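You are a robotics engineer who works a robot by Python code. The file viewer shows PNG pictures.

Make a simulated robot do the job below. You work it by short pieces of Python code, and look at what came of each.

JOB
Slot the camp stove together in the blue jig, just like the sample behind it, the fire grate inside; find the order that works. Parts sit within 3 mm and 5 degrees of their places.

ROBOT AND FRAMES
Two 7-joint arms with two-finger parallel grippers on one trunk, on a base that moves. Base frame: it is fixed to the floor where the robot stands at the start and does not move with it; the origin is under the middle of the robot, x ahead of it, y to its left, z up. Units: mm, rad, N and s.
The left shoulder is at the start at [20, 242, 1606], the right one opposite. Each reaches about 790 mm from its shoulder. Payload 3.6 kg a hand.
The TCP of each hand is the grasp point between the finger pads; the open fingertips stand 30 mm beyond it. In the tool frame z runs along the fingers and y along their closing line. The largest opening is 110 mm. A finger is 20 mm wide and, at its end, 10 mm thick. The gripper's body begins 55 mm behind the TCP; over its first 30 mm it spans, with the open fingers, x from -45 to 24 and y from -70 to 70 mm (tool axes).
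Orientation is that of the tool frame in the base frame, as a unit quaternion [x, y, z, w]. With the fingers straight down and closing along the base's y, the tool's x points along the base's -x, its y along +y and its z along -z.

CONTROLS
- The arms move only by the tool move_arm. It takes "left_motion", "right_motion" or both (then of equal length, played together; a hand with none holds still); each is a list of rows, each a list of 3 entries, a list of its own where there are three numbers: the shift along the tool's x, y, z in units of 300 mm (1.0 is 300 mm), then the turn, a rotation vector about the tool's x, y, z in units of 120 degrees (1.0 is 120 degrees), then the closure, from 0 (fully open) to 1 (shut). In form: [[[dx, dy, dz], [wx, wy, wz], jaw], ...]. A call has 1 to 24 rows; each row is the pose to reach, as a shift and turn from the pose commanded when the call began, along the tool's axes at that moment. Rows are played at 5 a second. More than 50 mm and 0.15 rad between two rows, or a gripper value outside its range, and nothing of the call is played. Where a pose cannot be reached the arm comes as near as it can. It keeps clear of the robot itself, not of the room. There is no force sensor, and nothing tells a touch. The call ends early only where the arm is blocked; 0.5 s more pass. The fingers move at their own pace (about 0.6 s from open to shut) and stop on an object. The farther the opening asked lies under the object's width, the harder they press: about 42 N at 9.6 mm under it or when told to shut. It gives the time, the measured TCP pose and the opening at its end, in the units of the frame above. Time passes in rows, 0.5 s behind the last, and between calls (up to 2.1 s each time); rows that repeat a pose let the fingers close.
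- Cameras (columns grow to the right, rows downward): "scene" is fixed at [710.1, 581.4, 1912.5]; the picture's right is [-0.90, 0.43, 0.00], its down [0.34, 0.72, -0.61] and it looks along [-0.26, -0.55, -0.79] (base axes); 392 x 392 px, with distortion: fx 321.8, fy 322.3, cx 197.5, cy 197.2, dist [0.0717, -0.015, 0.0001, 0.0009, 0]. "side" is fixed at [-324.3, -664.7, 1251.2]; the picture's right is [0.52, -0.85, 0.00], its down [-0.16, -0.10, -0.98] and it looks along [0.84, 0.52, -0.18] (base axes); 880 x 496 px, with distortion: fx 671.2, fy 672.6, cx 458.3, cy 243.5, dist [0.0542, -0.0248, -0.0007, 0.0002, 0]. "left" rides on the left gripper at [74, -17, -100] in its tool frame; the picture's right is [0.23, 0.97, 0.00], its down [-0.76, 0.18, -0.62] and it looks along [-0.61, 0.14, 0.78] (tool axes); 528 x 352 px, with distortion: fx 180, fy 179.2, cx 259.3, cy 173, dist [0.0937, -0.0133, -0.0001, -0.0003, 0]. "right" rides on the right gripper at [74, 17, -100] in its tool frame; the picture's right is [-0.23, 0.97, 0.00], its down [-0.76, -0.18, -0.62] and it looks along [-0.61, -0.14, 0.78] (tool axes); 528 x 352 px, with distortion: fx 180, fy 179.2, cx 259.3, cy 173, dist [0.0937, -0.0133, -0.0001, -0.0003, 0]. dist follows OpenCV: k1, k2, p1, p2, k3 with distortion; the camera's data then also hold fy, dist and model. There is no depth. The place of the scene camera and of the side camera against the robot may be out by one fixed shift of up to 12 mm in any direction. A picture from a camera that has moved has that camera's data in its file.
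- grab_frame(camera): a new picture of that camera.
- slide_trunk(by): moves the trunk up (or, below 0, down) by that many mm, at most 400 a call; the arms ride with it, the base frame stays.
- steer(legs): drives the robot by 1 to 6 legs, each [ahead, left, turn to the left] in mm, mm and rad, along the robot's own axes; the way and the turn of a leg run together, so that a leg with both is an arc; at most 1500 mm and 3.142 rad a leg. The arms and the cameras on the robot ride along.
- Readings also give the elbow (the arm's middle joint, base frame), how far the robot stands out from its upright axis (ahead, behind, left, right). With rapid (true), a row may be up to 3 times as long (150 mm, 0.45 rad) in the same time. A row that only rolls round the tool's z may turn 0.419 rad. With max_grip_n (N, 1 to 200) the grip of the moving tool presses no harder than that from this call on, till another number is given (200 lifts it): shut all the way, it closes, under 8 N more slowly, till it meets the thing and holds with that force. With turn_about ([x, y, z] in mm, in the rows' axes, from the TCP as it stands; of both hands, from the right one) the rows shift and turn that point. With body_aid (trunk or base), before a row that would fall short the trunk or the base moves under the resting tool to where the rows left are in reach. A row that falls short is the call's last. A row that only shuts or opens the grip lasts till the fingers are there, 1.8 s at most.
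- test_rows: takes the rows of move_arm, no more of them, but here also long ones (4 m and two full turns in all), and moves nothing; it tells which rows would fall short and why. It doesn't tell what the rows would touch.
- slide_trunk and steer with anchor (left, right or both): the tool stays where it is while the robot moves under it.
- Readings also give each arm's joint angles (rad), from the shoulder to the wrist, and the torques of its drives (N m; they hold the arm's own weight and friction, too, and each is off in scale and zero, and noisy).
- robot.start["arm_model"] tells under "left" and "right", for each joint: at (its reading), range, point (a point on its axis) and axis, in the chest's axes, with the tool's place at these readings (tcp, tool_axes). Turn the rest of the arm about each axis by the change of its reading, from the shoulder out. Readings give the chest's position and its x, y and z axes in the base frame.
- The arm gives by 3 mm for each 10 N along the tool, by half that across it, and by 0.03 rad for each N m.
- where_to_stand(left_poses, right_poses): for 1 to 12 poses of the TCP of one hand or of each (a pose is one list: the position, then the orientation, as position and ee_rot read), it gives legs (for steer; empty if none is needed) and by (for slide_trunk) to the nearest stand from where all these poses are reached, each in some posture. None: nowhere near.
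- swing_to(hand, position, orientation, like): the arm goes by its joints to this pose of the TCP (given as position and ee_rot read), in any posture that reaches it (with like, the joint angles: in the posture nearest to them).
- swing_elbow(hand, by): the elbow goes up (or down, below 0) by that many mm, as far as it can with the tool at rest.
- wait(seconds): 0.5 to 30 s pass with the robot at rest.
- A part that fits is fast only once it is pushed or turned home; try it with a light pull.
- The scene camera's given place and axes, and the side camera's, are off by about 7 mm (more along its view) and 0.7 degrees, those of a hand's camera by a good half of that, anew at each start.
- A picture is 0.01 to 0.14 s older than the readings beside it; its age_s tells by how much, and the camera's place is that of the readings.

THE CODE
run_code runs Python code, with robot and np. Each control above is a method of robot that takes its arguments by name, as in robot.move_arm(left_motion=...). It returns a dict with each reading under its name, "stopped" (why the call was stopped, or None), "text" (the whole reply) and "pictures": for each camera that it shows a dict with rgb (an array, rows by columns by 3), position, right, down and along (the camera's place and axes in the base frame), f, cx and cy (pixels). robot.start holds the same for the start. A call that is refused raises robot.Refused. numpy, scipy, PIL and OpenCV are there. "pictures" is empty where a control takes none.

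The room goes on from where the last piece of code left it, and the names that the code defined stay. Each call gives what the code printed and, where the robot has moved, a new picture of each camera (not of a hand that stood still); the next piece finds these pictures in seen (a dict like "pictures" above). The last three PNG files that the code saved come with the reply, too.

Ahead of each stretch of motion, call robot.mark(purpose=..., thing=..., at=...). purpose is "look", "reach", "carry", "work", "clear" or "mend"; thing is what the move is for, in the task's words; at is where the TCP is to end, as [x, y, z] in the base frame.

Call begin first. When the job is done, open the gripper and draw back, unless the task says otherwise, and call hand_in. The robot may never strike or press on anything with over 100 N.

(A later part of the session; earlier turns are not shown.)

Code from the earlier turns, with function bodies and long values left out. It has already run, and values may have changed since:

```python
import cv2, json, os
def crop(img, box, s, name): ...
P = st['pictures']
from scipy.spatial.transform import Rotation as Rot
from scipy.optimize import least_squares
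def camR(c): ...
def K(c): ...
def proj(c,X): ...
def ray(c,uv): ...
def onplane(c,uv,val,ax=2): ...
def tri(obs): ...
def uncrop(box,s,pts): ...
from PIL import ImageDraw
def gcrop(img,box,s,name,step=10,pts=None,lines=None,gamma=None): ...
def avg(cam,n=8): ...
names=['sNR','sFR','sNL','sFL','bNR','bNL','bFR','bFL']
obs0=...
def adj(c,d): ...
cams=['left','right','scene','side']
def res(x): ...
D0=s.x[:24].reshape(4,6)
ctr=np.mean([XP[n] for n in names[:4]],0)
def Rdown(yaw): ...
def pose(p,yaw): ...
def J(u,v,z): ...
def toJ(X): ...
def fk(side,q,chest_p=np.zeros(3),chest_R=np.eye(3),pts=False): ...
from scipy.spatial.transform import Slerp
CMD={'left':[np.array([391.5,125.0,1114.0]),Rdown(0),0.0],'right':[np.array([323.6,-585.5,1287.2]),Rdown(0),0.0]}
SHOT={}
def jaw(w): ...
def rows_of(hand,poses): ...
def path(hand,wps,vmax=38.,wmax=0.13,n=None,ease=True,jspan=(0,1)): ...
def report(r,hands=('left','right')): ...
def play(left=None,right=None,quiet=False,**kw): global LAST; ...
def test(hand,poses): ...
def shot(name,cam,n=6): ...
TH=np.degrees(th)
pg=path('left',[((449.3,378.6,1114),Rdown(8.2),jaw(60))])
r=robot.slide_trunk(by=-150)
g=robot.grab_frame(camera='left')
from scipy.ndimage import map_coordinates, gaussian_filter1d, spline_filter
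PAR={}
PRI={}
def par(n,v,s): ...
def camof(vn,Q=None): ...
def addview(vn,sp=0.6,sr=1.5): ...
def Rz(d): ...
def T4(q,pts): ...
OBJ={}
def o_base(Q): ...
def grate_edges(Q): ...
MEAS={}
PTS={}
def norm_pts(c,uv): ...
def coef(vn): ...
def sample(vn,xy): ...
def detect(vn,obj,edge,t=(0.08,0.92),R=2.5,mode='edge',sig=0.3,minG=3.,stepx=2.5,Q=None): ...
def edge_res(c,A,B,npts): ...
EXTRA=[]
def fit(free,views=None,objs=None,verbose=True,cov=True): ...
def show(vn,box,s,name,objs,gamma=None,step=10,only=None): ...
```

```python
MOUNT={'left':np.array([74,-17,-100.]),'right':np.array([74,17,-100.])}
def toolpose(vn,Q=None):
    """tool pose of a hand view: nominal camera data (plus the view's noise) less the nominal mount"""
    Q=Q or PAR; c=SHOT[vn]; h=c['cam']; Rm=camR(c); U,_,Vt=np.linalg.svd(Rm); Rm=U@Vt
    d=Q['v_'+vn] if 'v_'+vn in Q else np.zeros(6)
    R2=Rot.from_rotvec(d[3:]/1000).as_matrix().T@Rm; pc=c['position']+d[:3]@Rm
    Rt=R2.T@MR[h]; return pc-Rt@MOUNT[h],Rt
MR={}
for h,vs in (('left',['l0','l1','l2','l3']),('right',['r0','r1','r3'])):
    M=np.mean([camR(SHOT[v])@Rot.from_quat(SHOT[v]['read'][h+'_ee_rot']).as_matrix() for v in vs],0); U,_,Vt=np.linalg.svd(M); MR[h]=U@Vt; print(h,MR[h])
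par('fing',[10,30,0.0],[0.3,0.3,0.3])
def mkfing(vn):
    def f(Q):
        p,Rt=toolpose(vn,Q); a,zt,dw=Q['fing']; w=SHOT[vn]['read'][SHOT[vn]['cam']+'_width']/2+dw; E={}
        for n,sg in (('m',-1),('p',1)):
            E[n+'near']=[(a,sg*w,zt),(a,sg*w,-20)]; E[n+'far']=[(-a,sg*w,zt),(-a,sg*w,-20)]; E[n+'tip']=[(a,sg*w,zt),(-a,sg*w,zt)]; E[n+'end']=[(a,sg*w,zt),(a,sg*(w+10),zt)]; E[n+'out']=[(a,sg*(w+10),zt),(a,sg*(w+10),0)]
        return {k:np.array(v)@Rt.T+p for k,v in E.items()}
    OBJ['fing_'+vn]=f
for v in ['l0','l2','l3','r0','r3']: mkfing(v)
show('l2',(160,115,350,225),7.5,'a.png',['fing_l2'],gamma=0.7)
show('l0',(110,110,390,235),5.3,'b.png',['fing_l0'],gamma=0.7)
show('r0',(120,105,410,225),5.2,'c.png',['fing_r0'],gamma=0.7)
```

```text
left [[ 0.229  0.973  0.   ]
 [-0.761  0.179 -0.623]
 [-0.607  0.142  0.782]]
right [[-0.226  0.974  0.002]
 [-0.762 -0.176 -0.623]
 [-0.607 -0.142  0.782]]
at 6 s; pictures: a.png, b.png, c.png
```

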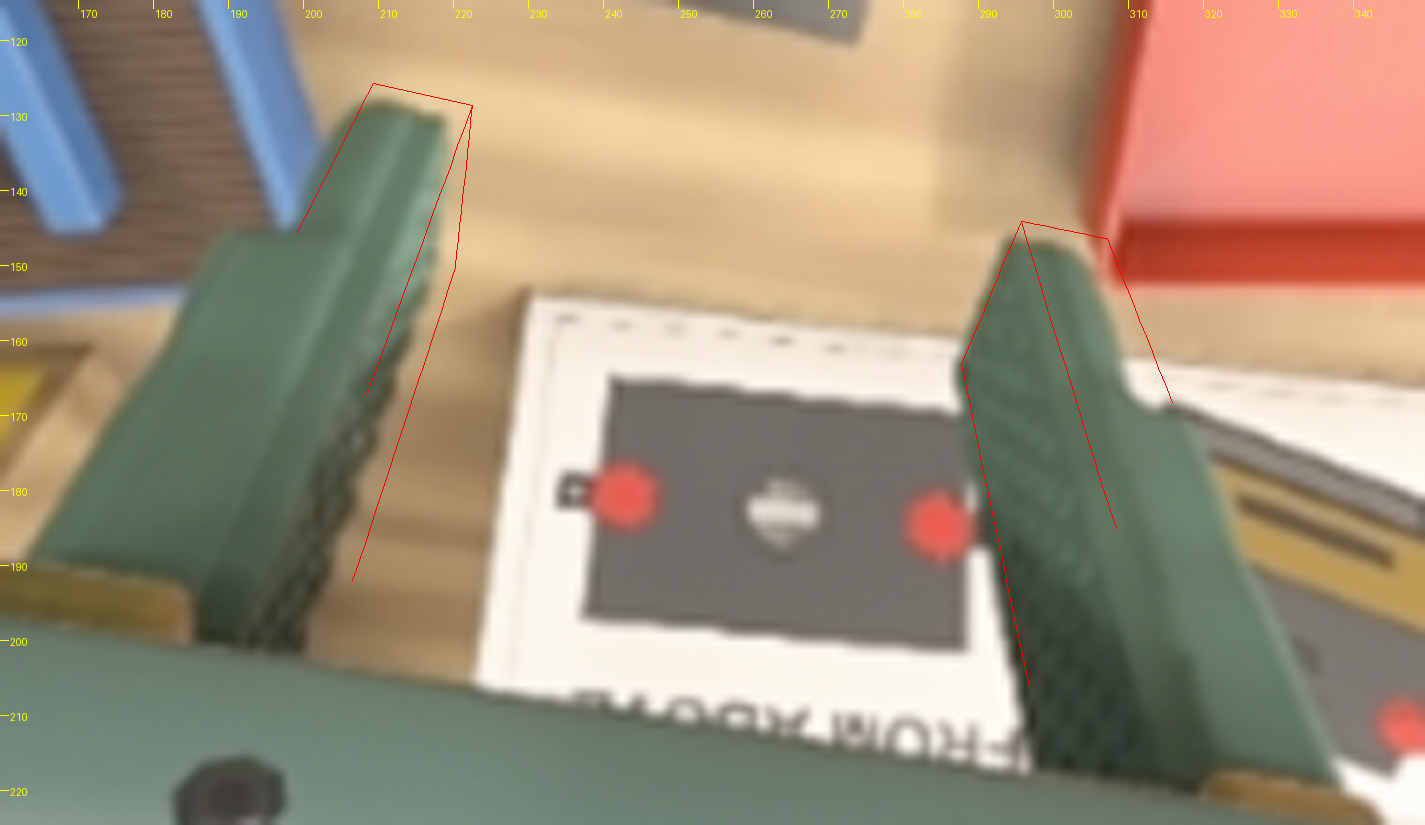

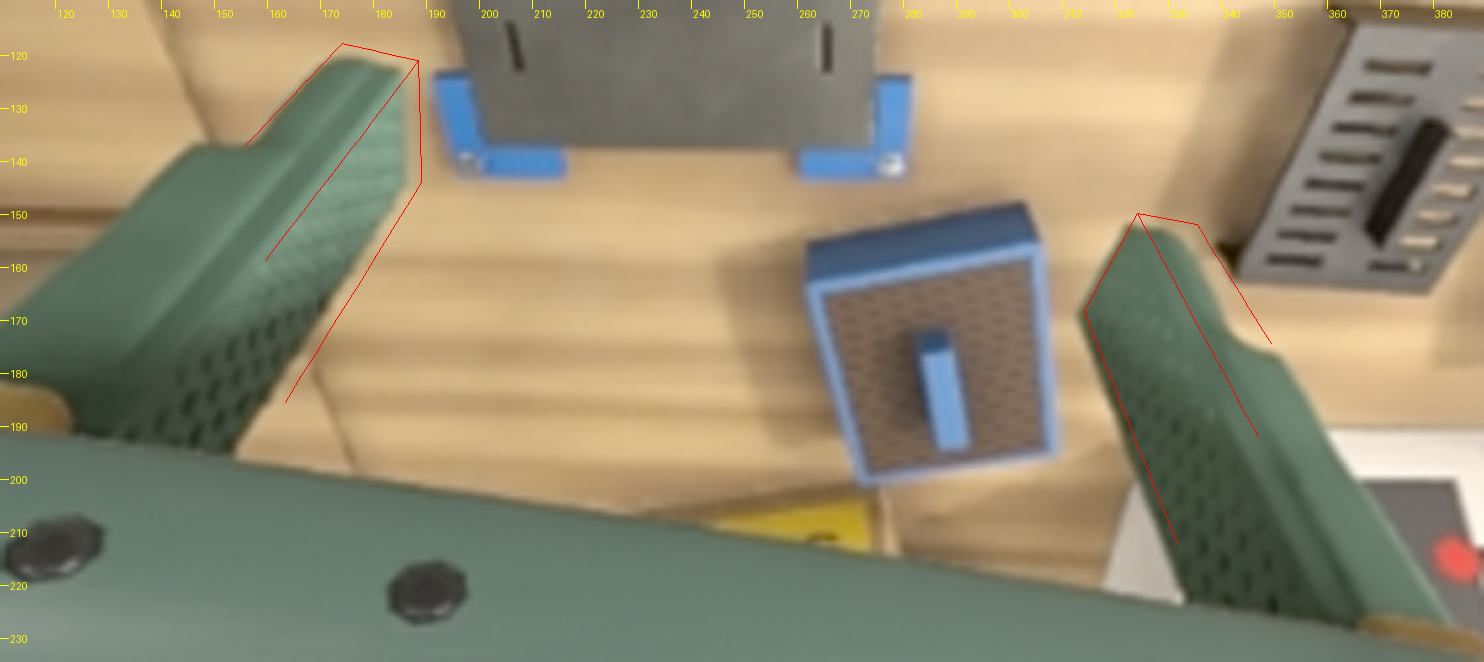

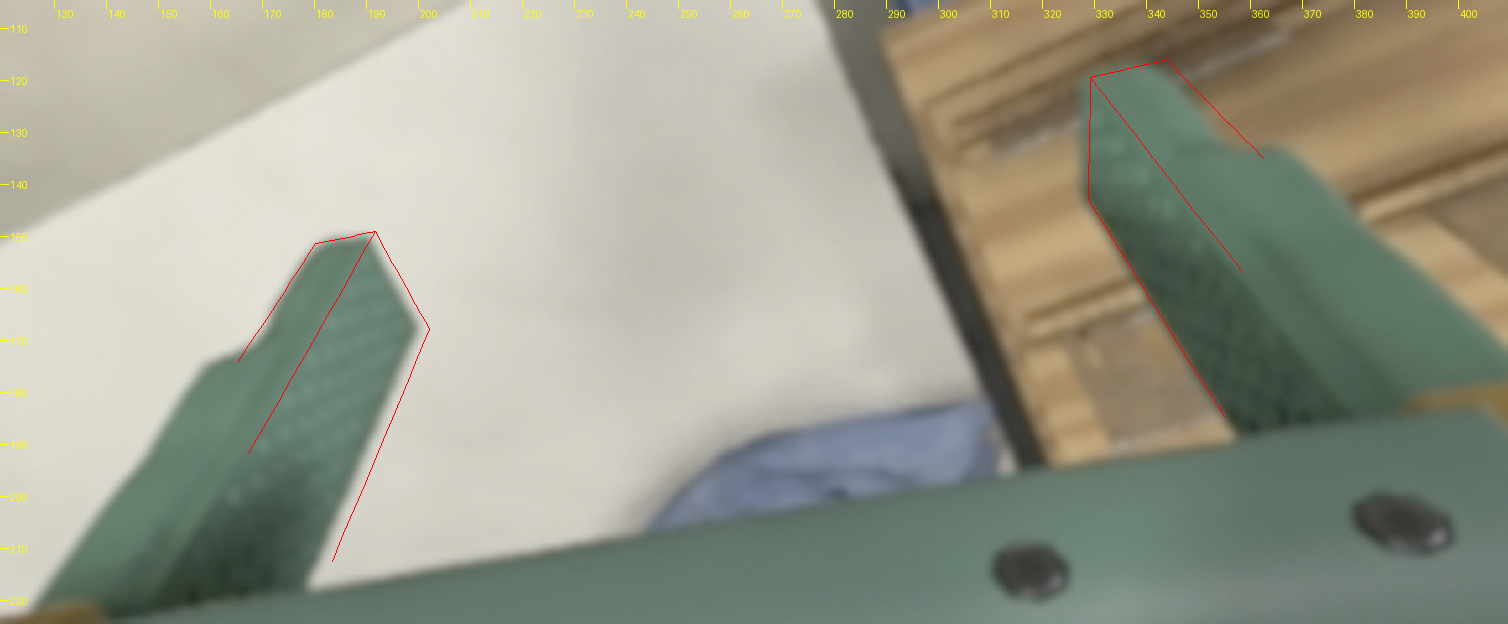

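```python
par('fing',[10,30,0.3],[0.4,0.4,0.6])
def det_fing(v,R):
    o='fing_'+v
    for s_ in 'mp':
        detect(v,o,s_+'tip',t=(0.2,0.8),R=R,sig=0.5); detect(v,o,s_+'far',t=(0.1,0.9),R=R,sig=0.5); detect(v,o,s_+'end',t=(0.15,0.55),R=R,sig=0.5)
def det0(R):
    for v in ['l0','l2','r0']: det_fing(v,R+1)
    for e in 'FRL': detect('l0','base',e,t=(0.3,0.7),R=R)
    detect('l0','base','N',t=(0.3,0.7),R=R,sig=0.6)
    for v in ['l0','sd0','sc0','l2']:
        for e in ('sNR','sFR','sNL','sFL'): detect(v,'base',e,t=(0.25,0.75),R=R,mode='dark',minG=2)
    for e in 'F': detect('l2','base',e,t=(0.3,0.7),R=R); detect('l3','base',e,t=(0.3,0.75),R=R)
    for e in 'FL': detect('sd0','base',e,t=(0.3,0.7),R=R)
    for e in 'NR': detect('sc0','base',e,t=(0.3,0.7),R=R)
    for v in ['l2','l3']:
        for e in 'FL': detect(v,'grate',e,R=R)
        detect(v,'grate','R',R=R,t=(0.05,0.7))
    detect('l2','grate','N',R=R); detect('l3','grate','N',R=min(R,1.5)); detect('l3','grate','Nb',R=min(R,1.5))
    for e in ('F','L','N','Nb'): detect('l0','grate',e,R=R)
    for e in ('Nb','NLv','NRv','FRv'): detect('sd0','grate',e,t=(0.25,0.85),R=R)
    detect('sd0','grate','L',t=(0.05,0.5),R=R); detect('sd0','grate','F',t=(0.05,0.8),R=R); detect('sd0','grate','hL',R=R,t=(0.2,0.9))
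    for e in ('N','R','L'): detect('sc0','grate',e,R=R,t=(0.15,0.85),sig=0.5)
for n in names[:4]:
    f=(lambda n:(lambda Q:OBJ['base'](Q)[n].mean(0)))(n)
    PTS[('sd0','base',n)]=(f,np.array(obs0[n]['side']),0.3); PTS[('sc0','base',n)]=(f,np.array(obs0[n]['scene']),0.3); PTS[('l0','base',n)]=(f,np.array(obs0[n]['left']),0.3)
FREE=['m_left','m_right','m_side','m_scene','v_l0','v_l2','v_l3','jig','based','grate','grated','fing']
det0(3); fit(FREE,verbose=False); det0(2); fit(FREE,verbose=False); det0(1.5); fit(FREE)
show('l3',(0,0,330,180),4.5,'b.png',['base','grate'])
show('l2',(0,0,350,225),4.2,'a.png',['base','grate','fing_l2'])
```

```text
m_left [ 3.56 -1.48 -3.01 -4.76 -3.52 -2.32] +- [0.36 0.5  0.83 2.85 2.25 1.63]
m_right [ 1.44  1.23 -0.67  1.1   0.44  9.09] +- [0.7  0.71 0.74 4.54 4.28 2.13]
m_side [ -0.02   5.84 -10.88  -2.56   8.03  -8.51] +- [3.66 3.79 4.63 2.95 3.1  2.17]
m_scene [-7.88  2.74  6.56 -0.56 -3.18  2.52] +- [6.2  6.26 3.17 5.14 4.95 4.29]
v_l0 [-0.09  0.09  0.11 -0.49 -0.63  0.18] +- [0.55 0.51 0.54 1.29 1.29 1.14]
v_l2 [-0.45  0.21  0.45 -0.38 -1.15  0.18] +- [0.49 0.5  0.51 1.3  1.27 1.11]
v_l3 [ 0.59 -0.24 -0.58  0.37  1.4  -0.91] +- [0.48 0.49 0.51 1.36 1.38 1.15]
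jig [446.39  90.3  857.4   13.43] +- [0.97 0.73 1.39 0.2 ]
based [65.72 79.37 22.18 59.82 10.5 ] +- [0.32 0.35 0.23 0.22 2.  ]
grate [447.73 378.49 877.71   8.37] +- [0.85 0.6  1.32 0.18]
grated [55.84 41.05 28.24 25.    2.52 16.47] +- [0.23 0.18 0.41 3.   0.99 0.54]
fing [ 9.65 30.03  0.6 ] +- [0.12 0.39 0.23]
l0 fing_l0.mtip:-0.01/0.03(6) fing_l0.mfar:0.01/0.09(16) fing_l0.mend:-0.13/0.08(3) fing_l0.ptip:0.09/0.07(5) fing_l0.pfar:0.06/0.09(15) fing_l0.pend:-0.06/0.10(2) base.F:-0.11/0.09(12) base.R:0.46/0.17(12) base.L:0.42/0.19(12) base.N:-0.17/0.08(16) base.sNR:-0.26/0.03(3) base.sFR:-0.23/0.01(3) base.sNL:-0.11/0.04(3) base.sFL:-0.12/0.05(3) grate.F:-0.17/0.10(13) grate.L:-0.14/0.16(20) grate.N:-0.15/0.15(16) grate.Nb:0.20/0.13(15) base.sNR:[-0.  -0.2] base.sFR:[-0.3 -0.1] base.sNL:[-0.1 -0.2] base.sFL:[0.1 0.2]
l2 fing_l2.mtip:-0.02/0.09(5) fing_l2.mfar:-0.01/0.20(15) fing_l2.mend:-0.07/0.19(3) fing_l2.ptip:-0.05/0.09(5) fing_l2.pfar:-0.10/0.28(14) fing_l2.pend:-0.00/0.16(2) base.sFL:0.02/0.05(5) base.F:0.08/0.09(20) grate.F:0.25/0.11(15) grate.L:0.22/0.15(25) grate.R:-0.25/0.29(22) grate.N:-0.34/0.16(19) 
l3 base.F:0.04/0.10(3) grate.F:0.01/0.10(22) grate.L:0.14/0.29(35) grate.R:-0.01/0.18(32) grate.N:0.09/0.39(32) grate.Nb:-0.01/0.09(29) 
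r0 fing_r0.mtip:0.04/0.06(5) fing_r0.mfar:-0.02/0.07(16) fing_r0.mend:-0.21/0.22(2) fing_r0.ptip:0.02/0.30(6) fing_r0.pfar:-0.10/0.08(16) fing_r0.pend:-0.01/0.60(3) 
sc0 base.sNR:0.13/0.04(2) base.sFR:0.14/0.07(2) base.sNL:0.13/0.07(2) base.sFL:0.02/0.01(2) base.N:0.33/0.44(7) base.R:-0.09/0.06(6) grate.N:-0.07/0.06(9) grate.R:-0.14/0.09(10) grate.L:-0.03/0.09(11) base.sNR:[-0.3 -0. ] base.sFR:[-0.2  0.1] base.sNL:[ 0.  -0.1] base.sFL:[-0.   0.1]
sd0 base.sNR:-0.06/0.07(2) base.sFR:0.09/0.00(2) base.sNL:-0.15/0.02(2) base.sFL:-0.05/0.05(2) base.F:0.05/0.11(14) base.L:0.06/0.14(9) grate.Nb:-0.04/0.08(9) grate.NLv:0.17/0.08(4) grate.NRv:-0.65/0.13(4) grate.FRv:0.11/0.08(4) grate.L:-0.10/0.40(10) grate.F:-0.14/0.13(11) grate.hL:-0.02/0.08(6) base.sNR:[ 0.3 -0.1] base.sFR:[-0.5 -0. ] base.sNL:[ 0.5 -0. ] base.sFL:[-0.1 -0.1]
at 6 s; pictures: b.png, a.png
```

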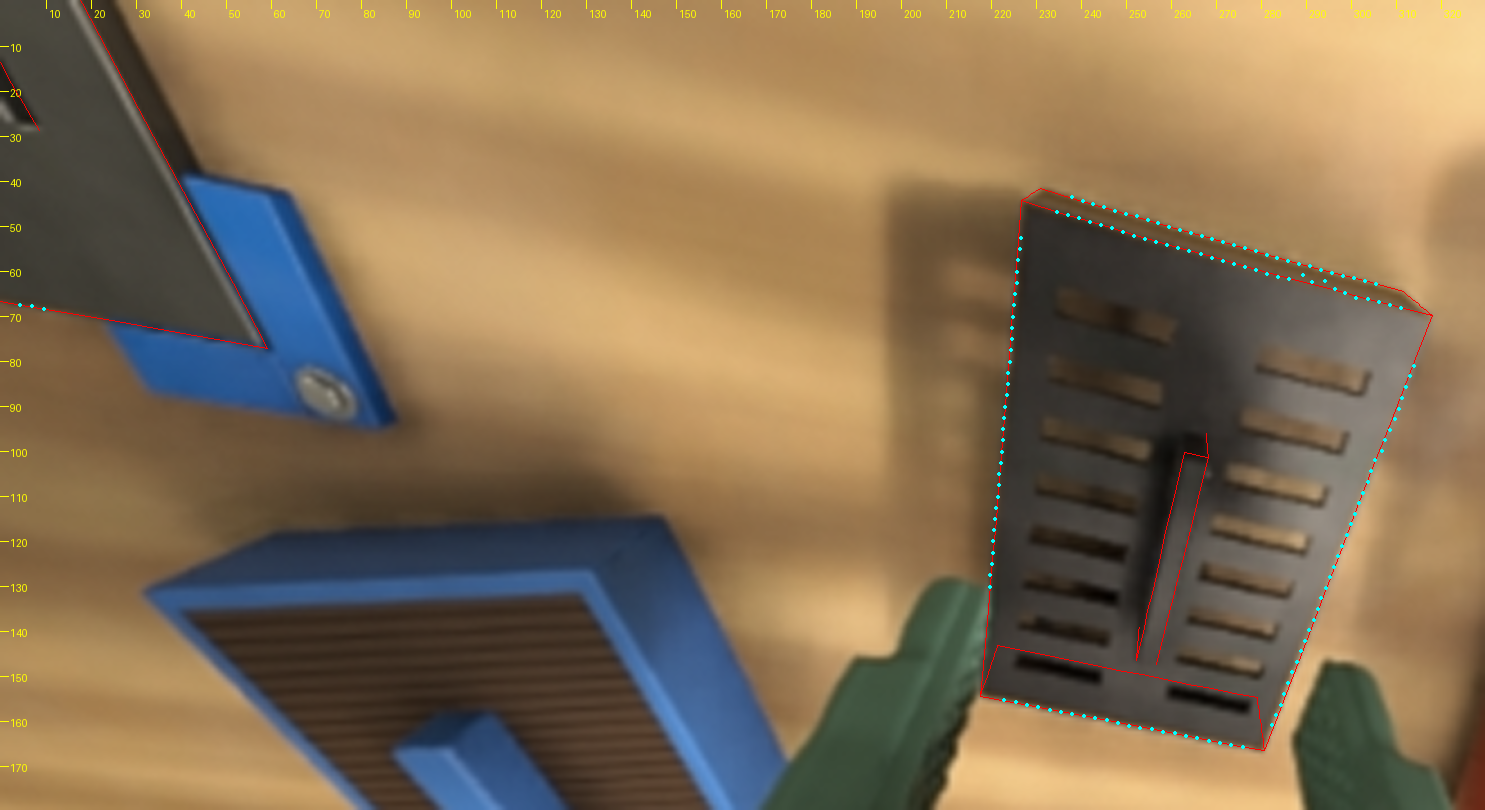

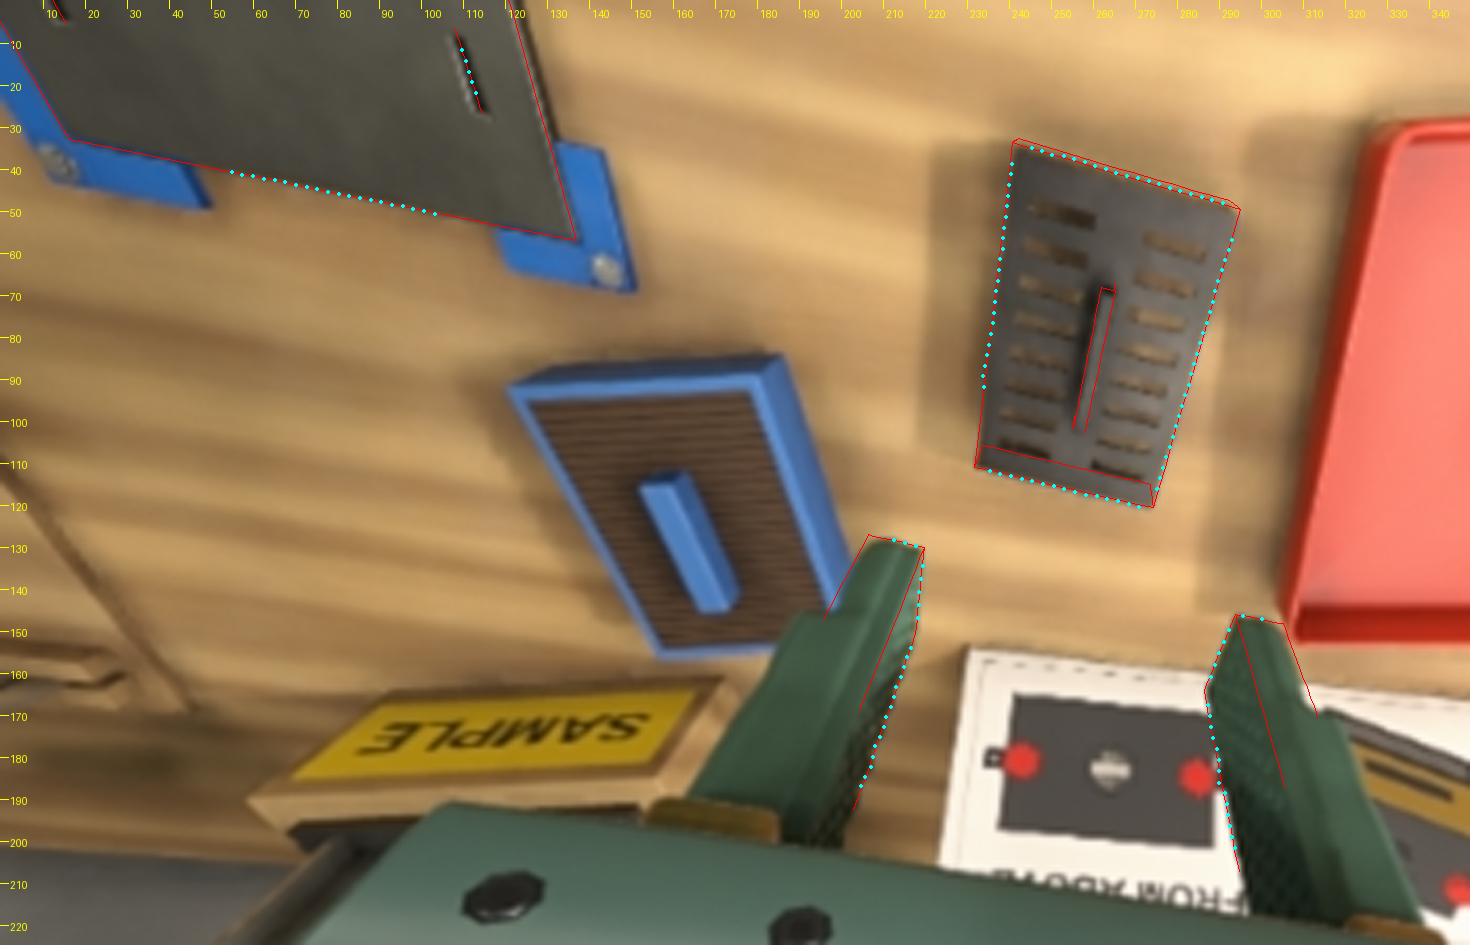

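```python
def cmd_for(vn,p,Rm):
    """command that brings the modelled tool pose of view vn to (p,Rm)"""
    h=SHOT[vn]['cam']; pt,Rt=toolpose(vn); pc,Rc,_=SHOT[vn]['cmd'][h]
    return pc+(np.array(p)-pt), Rm*Rot.from_matrix(Rt).inv()*Rc
pt,Rt=toolpose('l3'); print(pt,1000*(Rot.from_matrix(Rt)*Rdown(8.2).inv()).as_rotvec())
g=PAR['grate']; p,Rm=cmd_for('l3',[g[0],g[1],g[2]+33.5],Rdown(g[3])); print(p)
ps=path('left',[(p+[0,0,25],Rm,jaw(36)),(p,Rm,jaw(24))],vmax=16)
ps+=[(p,Rm,1.0)]
print(len(ps))
r=play(left=ps)
shot('l4','left'); addview('l4'); mkfing('l4')
show('l4',(160,30,380,230),6,'a.png',['grate','fing_l4'],gamma=0.7)
```

```text
[449.88  376.226 966.084] [-5.353 -1.846 -3.813]
[447.149 380.868 909.128]
6
left pos [447.  380.4 908.9] J [ 65.093 283.601  54.138] read-cmd [-0.149 -0.468 -0.228] drot mrad [-5.5    0.138 -5.651] w 5.3
   q [0.421, 0.243, 0.084, 1.0, 0.719, -1.728, 0.475] tau [9.0, 4.51, 0.47, 3.69, 0.03, 0.12, -0.07] elbow [172.7, 320.2, 1164.6]
t 7.5 stopped None chest [6.0, 0.3, 1433.3] base [1.0, -0.0, -0.0]
at 8 s; pictures: scene, left, side, a.png
```

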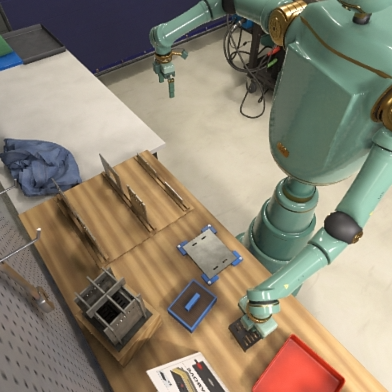

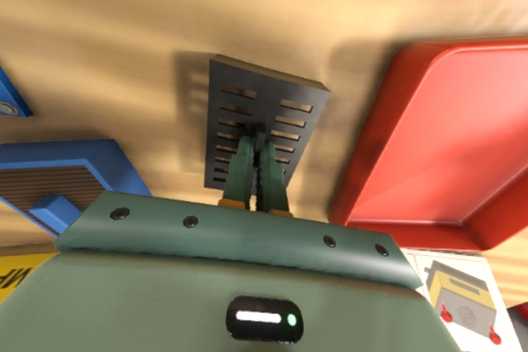

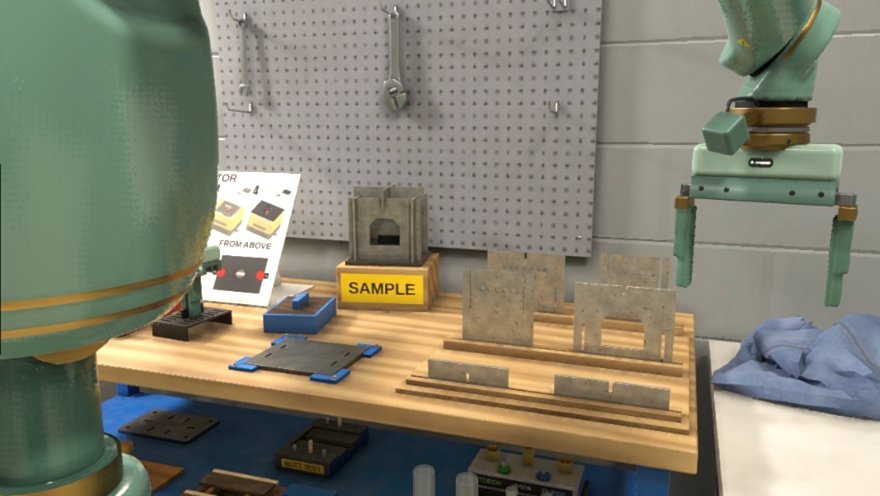

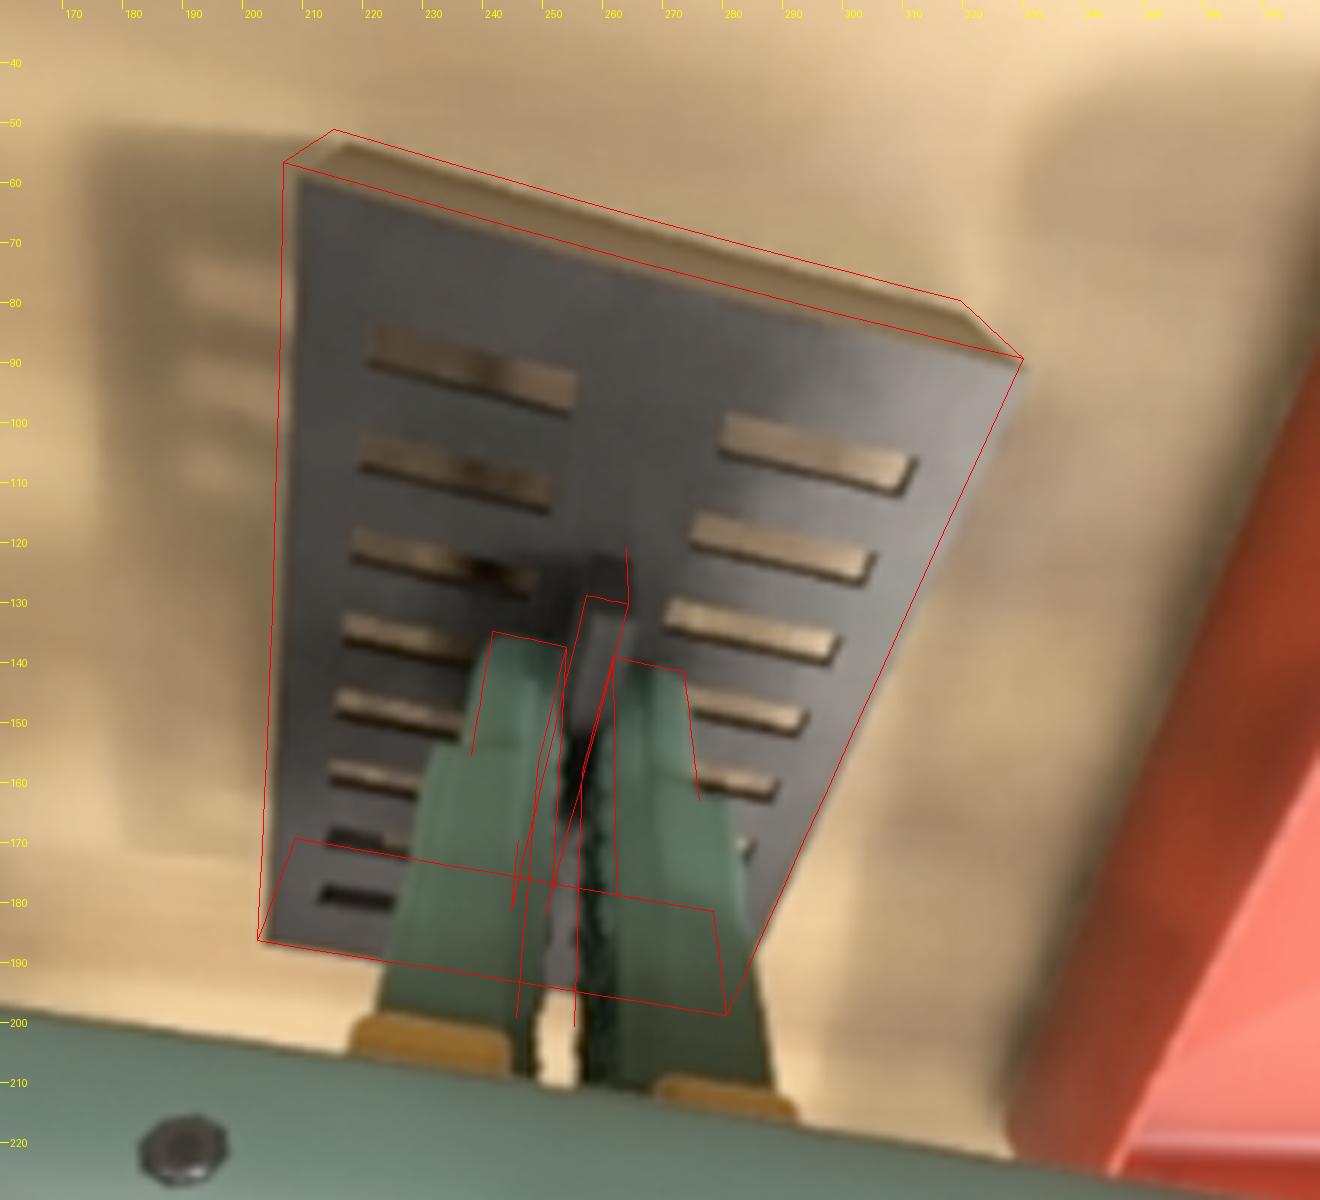

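```python
for v in ['l0','l2','l3','l4','r0','r3']:
    PRI['v_'+v]=(np.zeros(6),np.array([1.,1,1,1.5,1.5,1.5]))
p0,Rc,_=CMD['left']; j=PAR['jig']
corr=Rc*Rdown(PAR['grate'][3]).inv()
pj=np.array([j[0],j[1],0])+np.array([-0.3,1.0,p0[2]+8+14]); Rj_=corr*Rdown(j[3]-90)
sl=Slerp([0,1],Rot.concatenate([Rc,Rj_]))
ps=path('left',[(p0+[0,-4,32],sl(0.02),1.),(p0+[-8,-90,56],sl(0.35),1.),(pj+[-4,60,30],sl(0.85),1.),(pj,Rj_,1.)],vmax=34)
print(len(ps)); t=test('left',ps)
if 'every row' in t['text']:
    robot.mark(purpose='carry',thing='fire grate',at=[float(j[0]),float(j[1]),float(p0[2]+8)])
    r=play(left=ps)
    shot('l5','left'); addview('l5',1.0); mkfing('l5'); shot('sd5','side'); shot('sc5','scene')
    show('l5',(140,0,400,230),5.5,'a.png',['base'],gamma=0.7)
    show('sd5',(220,290,390,395),8,'b.png',['base'],gamma=0.7)
```

```text
13
every row is in reach
left pos [446.4  93.1 930.2] J [-0.715  3.939 75.438] read-cmd [ 0.307  1.8   -0.928] drot mrad [ 1.843 -2.422 -5.568] w 5.4
   q [0.487, -0.035, -0.524, 1.077, 0.771, -1.827, -0.288] tau [10.16, -3.18, 1.02, 4.49, 0.08, -0.14, -0.02] elbow [189.7, 216.8, 1167.1]
t 10.5 stopped None chest [6.1, 0.2, 1433.3] base [1.0, -0.0, -0.0]
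at 11 s; pictures: scene, left, side, a.png, b.png
```

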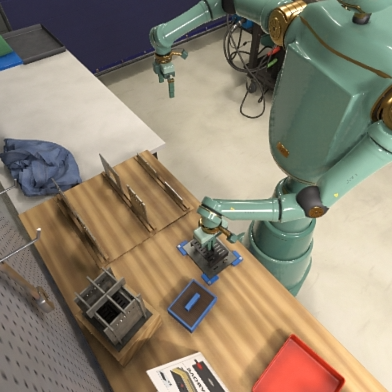

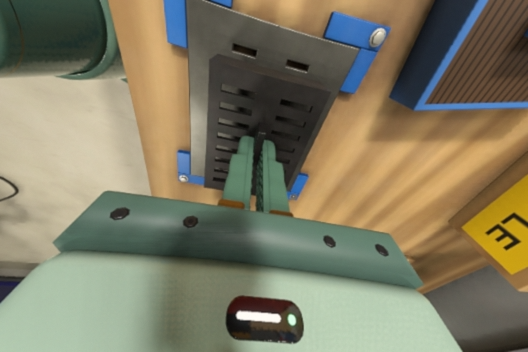

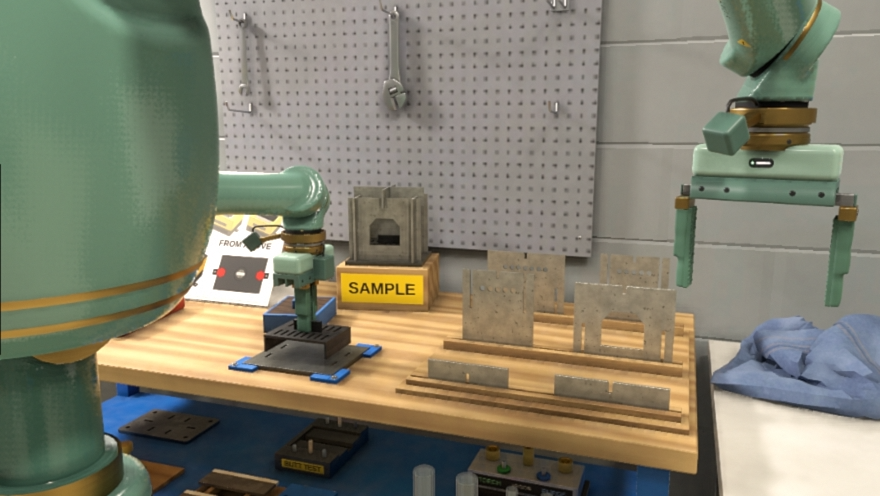

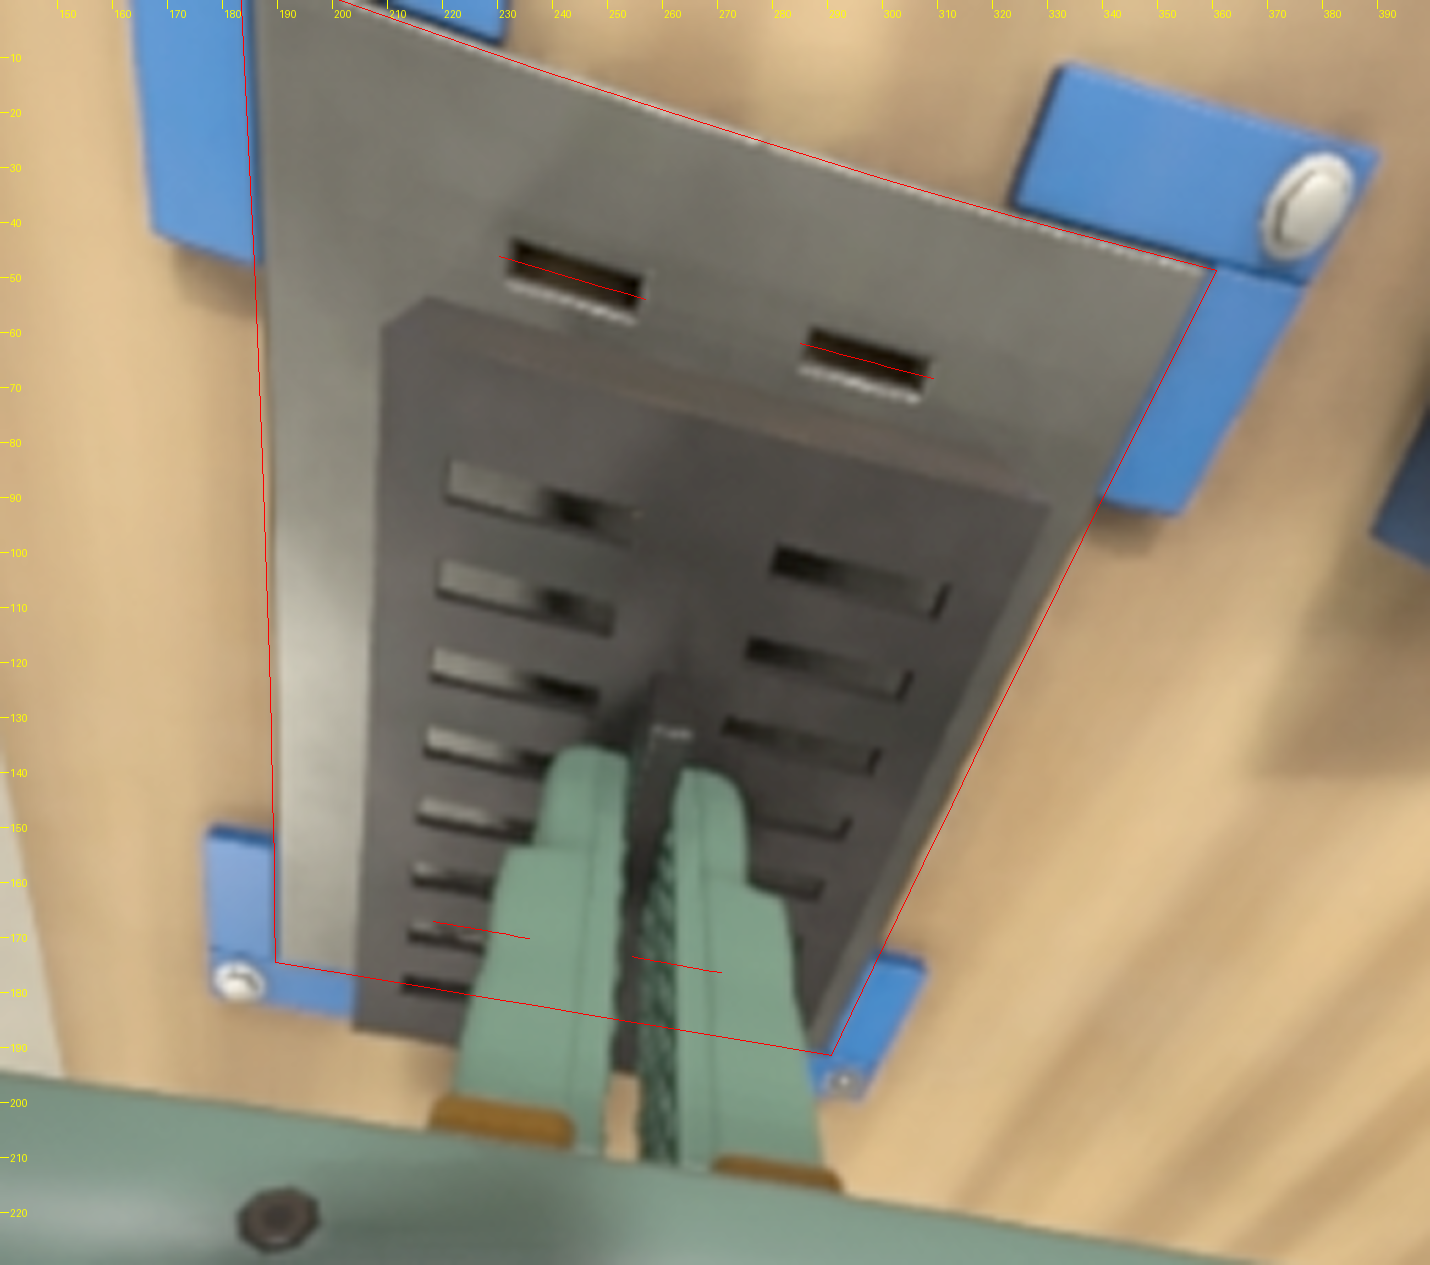

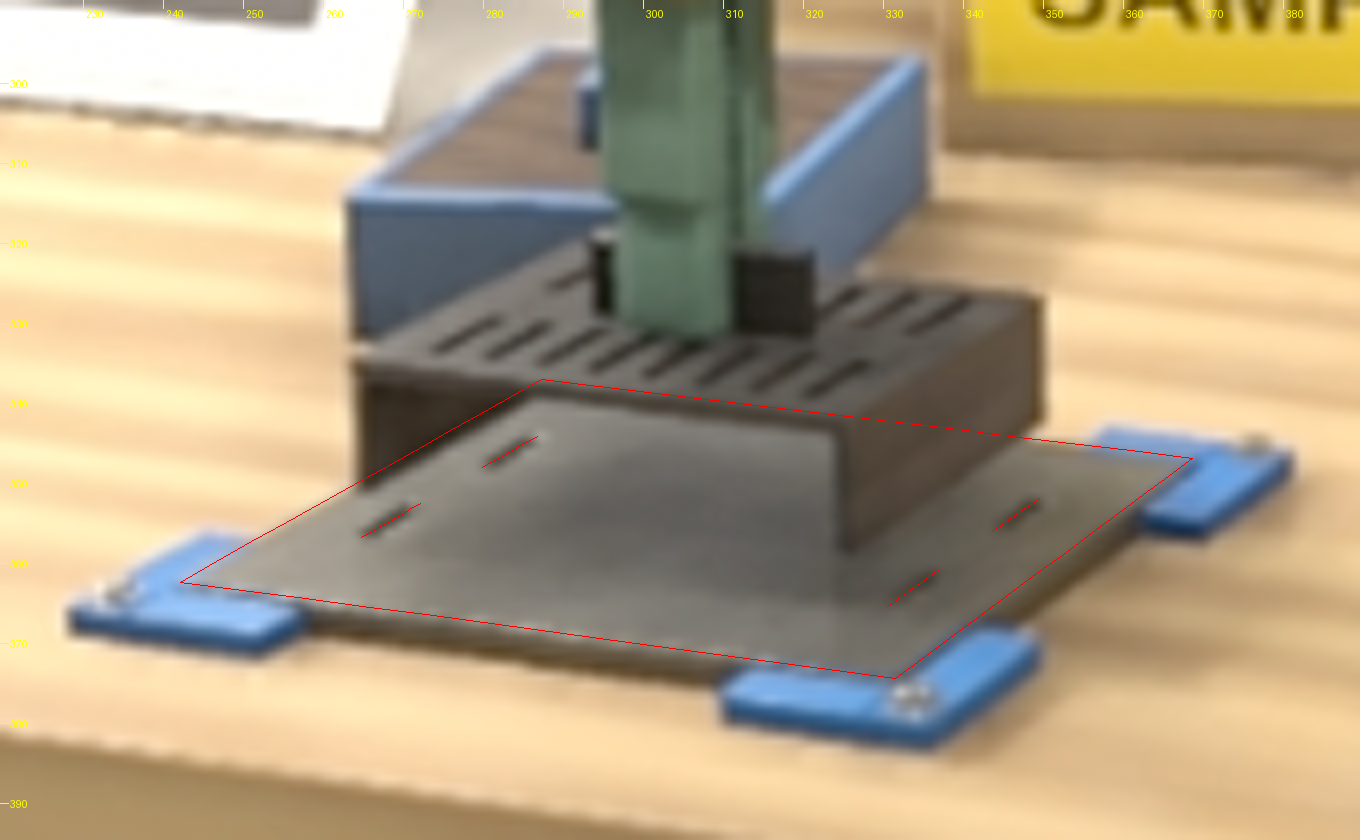

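```python
par('slotd',[10.2,2.1],[1,1]); par('screw',[73,88,1.],[2,2,2])
def o_base(Q):
    a,b,su,sv,_=Q['based']; sl,sw=Q['slotd']; E={'N':[(-a,-b,0),(-a,b,0)],'F':[(a,-b,0),(a,b,0)],'R':[(-a,-b,0),(a,-b,0)],'L':[(-a,b,0),(a,b,0)]}
    for n,i,j in (('sNR',-1,-1),('sFR',1,-1),('sNL',-1,1),('sFL',1,1)):
        x,y=i*su,j*sv; z=-0.3
        E[n]=[(x-sl,y,0),(x+sl,y,0)]; E[n+'l']=[(x-sl,y+sw,z),(x+sl,y+sw,z)]; E[n+'r']=[(x-sl,y-sw,z),(x+sl,y-sw,z)]
        E[n+'n']=[(x-sl,y-sw,z),(x-sl,y+sw,z)]; E[n+'f']=[(x+sl,y-sw,z),(x+sl,y+sw,z)]
    ks=list(E); X=T4(Q['jig'],np.array([E[k] for k in ks]).reshape(-1,3)).reshape(-1,2,3)
    return dict(zip(ks,X))
OBJ['base']=o_base
def T6(q,pts): return np.array(pts,float)@Rot.from_rotvec(q[3:]/1000).as_matrix().T+q[:3]
FLIP=np.diag([-1.,1,-1])
par('gr_h',[0,0,33.5,0,0,0],[3,0.5,3,8,30,8])
def mkheld(name,vn,pn,edges):
    def f(Q):
        p,Rt=toolpose(vn,Q); E=edges(Q); ks=list(E)
        X=(T6(Q[pn],np.array([E[k] for k in ks],float).reshape(-1,3)@FLIP)@Rt.T+p).reshape(-1,2,3); return dict(zip(ks,X))
    OBJ[name]=f
mkheld('gr4','l4','gr_h',grate_edges); mkheld('gr5','l5','gr_h',grate_edges)
FREE=['m_left','m_right','m_side','m_scene','v_l0','v_l2','v_l3','v_l4','v_l5','jig','based','slotd','grate','grated','fing','gr_h']
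def det5(R):
    detect('l4','gr4','N',R=R); detect('l4','gr4','Nb',R=R); detect('l4','gr4','R',R=R); detect('l4','gr4','L',t=(0.05,0.75),R=R); detect('l4','gr4','F',t=(0.03,0.2),R=R)
    detect('l5','gr5','R',R=R); detect('l5','gr5','L',t=(0.05,0.75),R=R); detect('l5','gr5','F',t=(0.03,0.2),R=R); detect('l5','gr5','Nb',R=R,t=(0.03,0.5))
    detect('l5','base','N',t=(0.25,0.75),R=R); detect('l5','base','F',t=(0.25,0.75),R=R); detect('l5','base','L',t=(0.3,0.7),R=R,mode='bright',sig=0.7)
    for s_ in ('sNL','sFL'):
        for e in 'lr': detect('l5','base',s_+e,t=(0.2,0.8),R=R,mode='+' if e=='l' else '-')
        for e in 'nf': detect('l5','base',s_+e,t=(0.35,0.65),R=R)
    detect('sd5','gr5','NLv',t=(0.2,0.8),R=R); detect('sd5','gr5','FLv',t=(0.2,0.8),R=R); detect('sd5','gr5','NRv',t=(0.2,0.8),R=R); detect('sd5','gr5','L',t=(0.7,0.95),R=R); detect('sd5','gr5','N',t=(0.1,0.5),R=R);  detect('sd5','gr5','Fb',t=(0.1,0.9),R=R)
show('l5',(140,0,400,230),5.5,'a.png',['base','gr5'],gamma=0.7)
show('sd5',(220,290,390,395),8,'b.png',['base','gr5'],gamma=0.7)
print(proj(camof('sd5'),OBJ['gr5'](PAR)['NRv']),proj(camof('sd5'),OBJ['gr5'](PAR)['NLv']),proj(camof('sd5'),OBJ['gr5'](PAR)['FRv']))
```

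```text
[[262.669 335.313]
 [263.328 352.026]] [[290.523 320.725]
 [291.023 336.381]] [[324.612 343.276]
 [324.987 360.453]]
at 11 s; pictures: a.png, b.png
```

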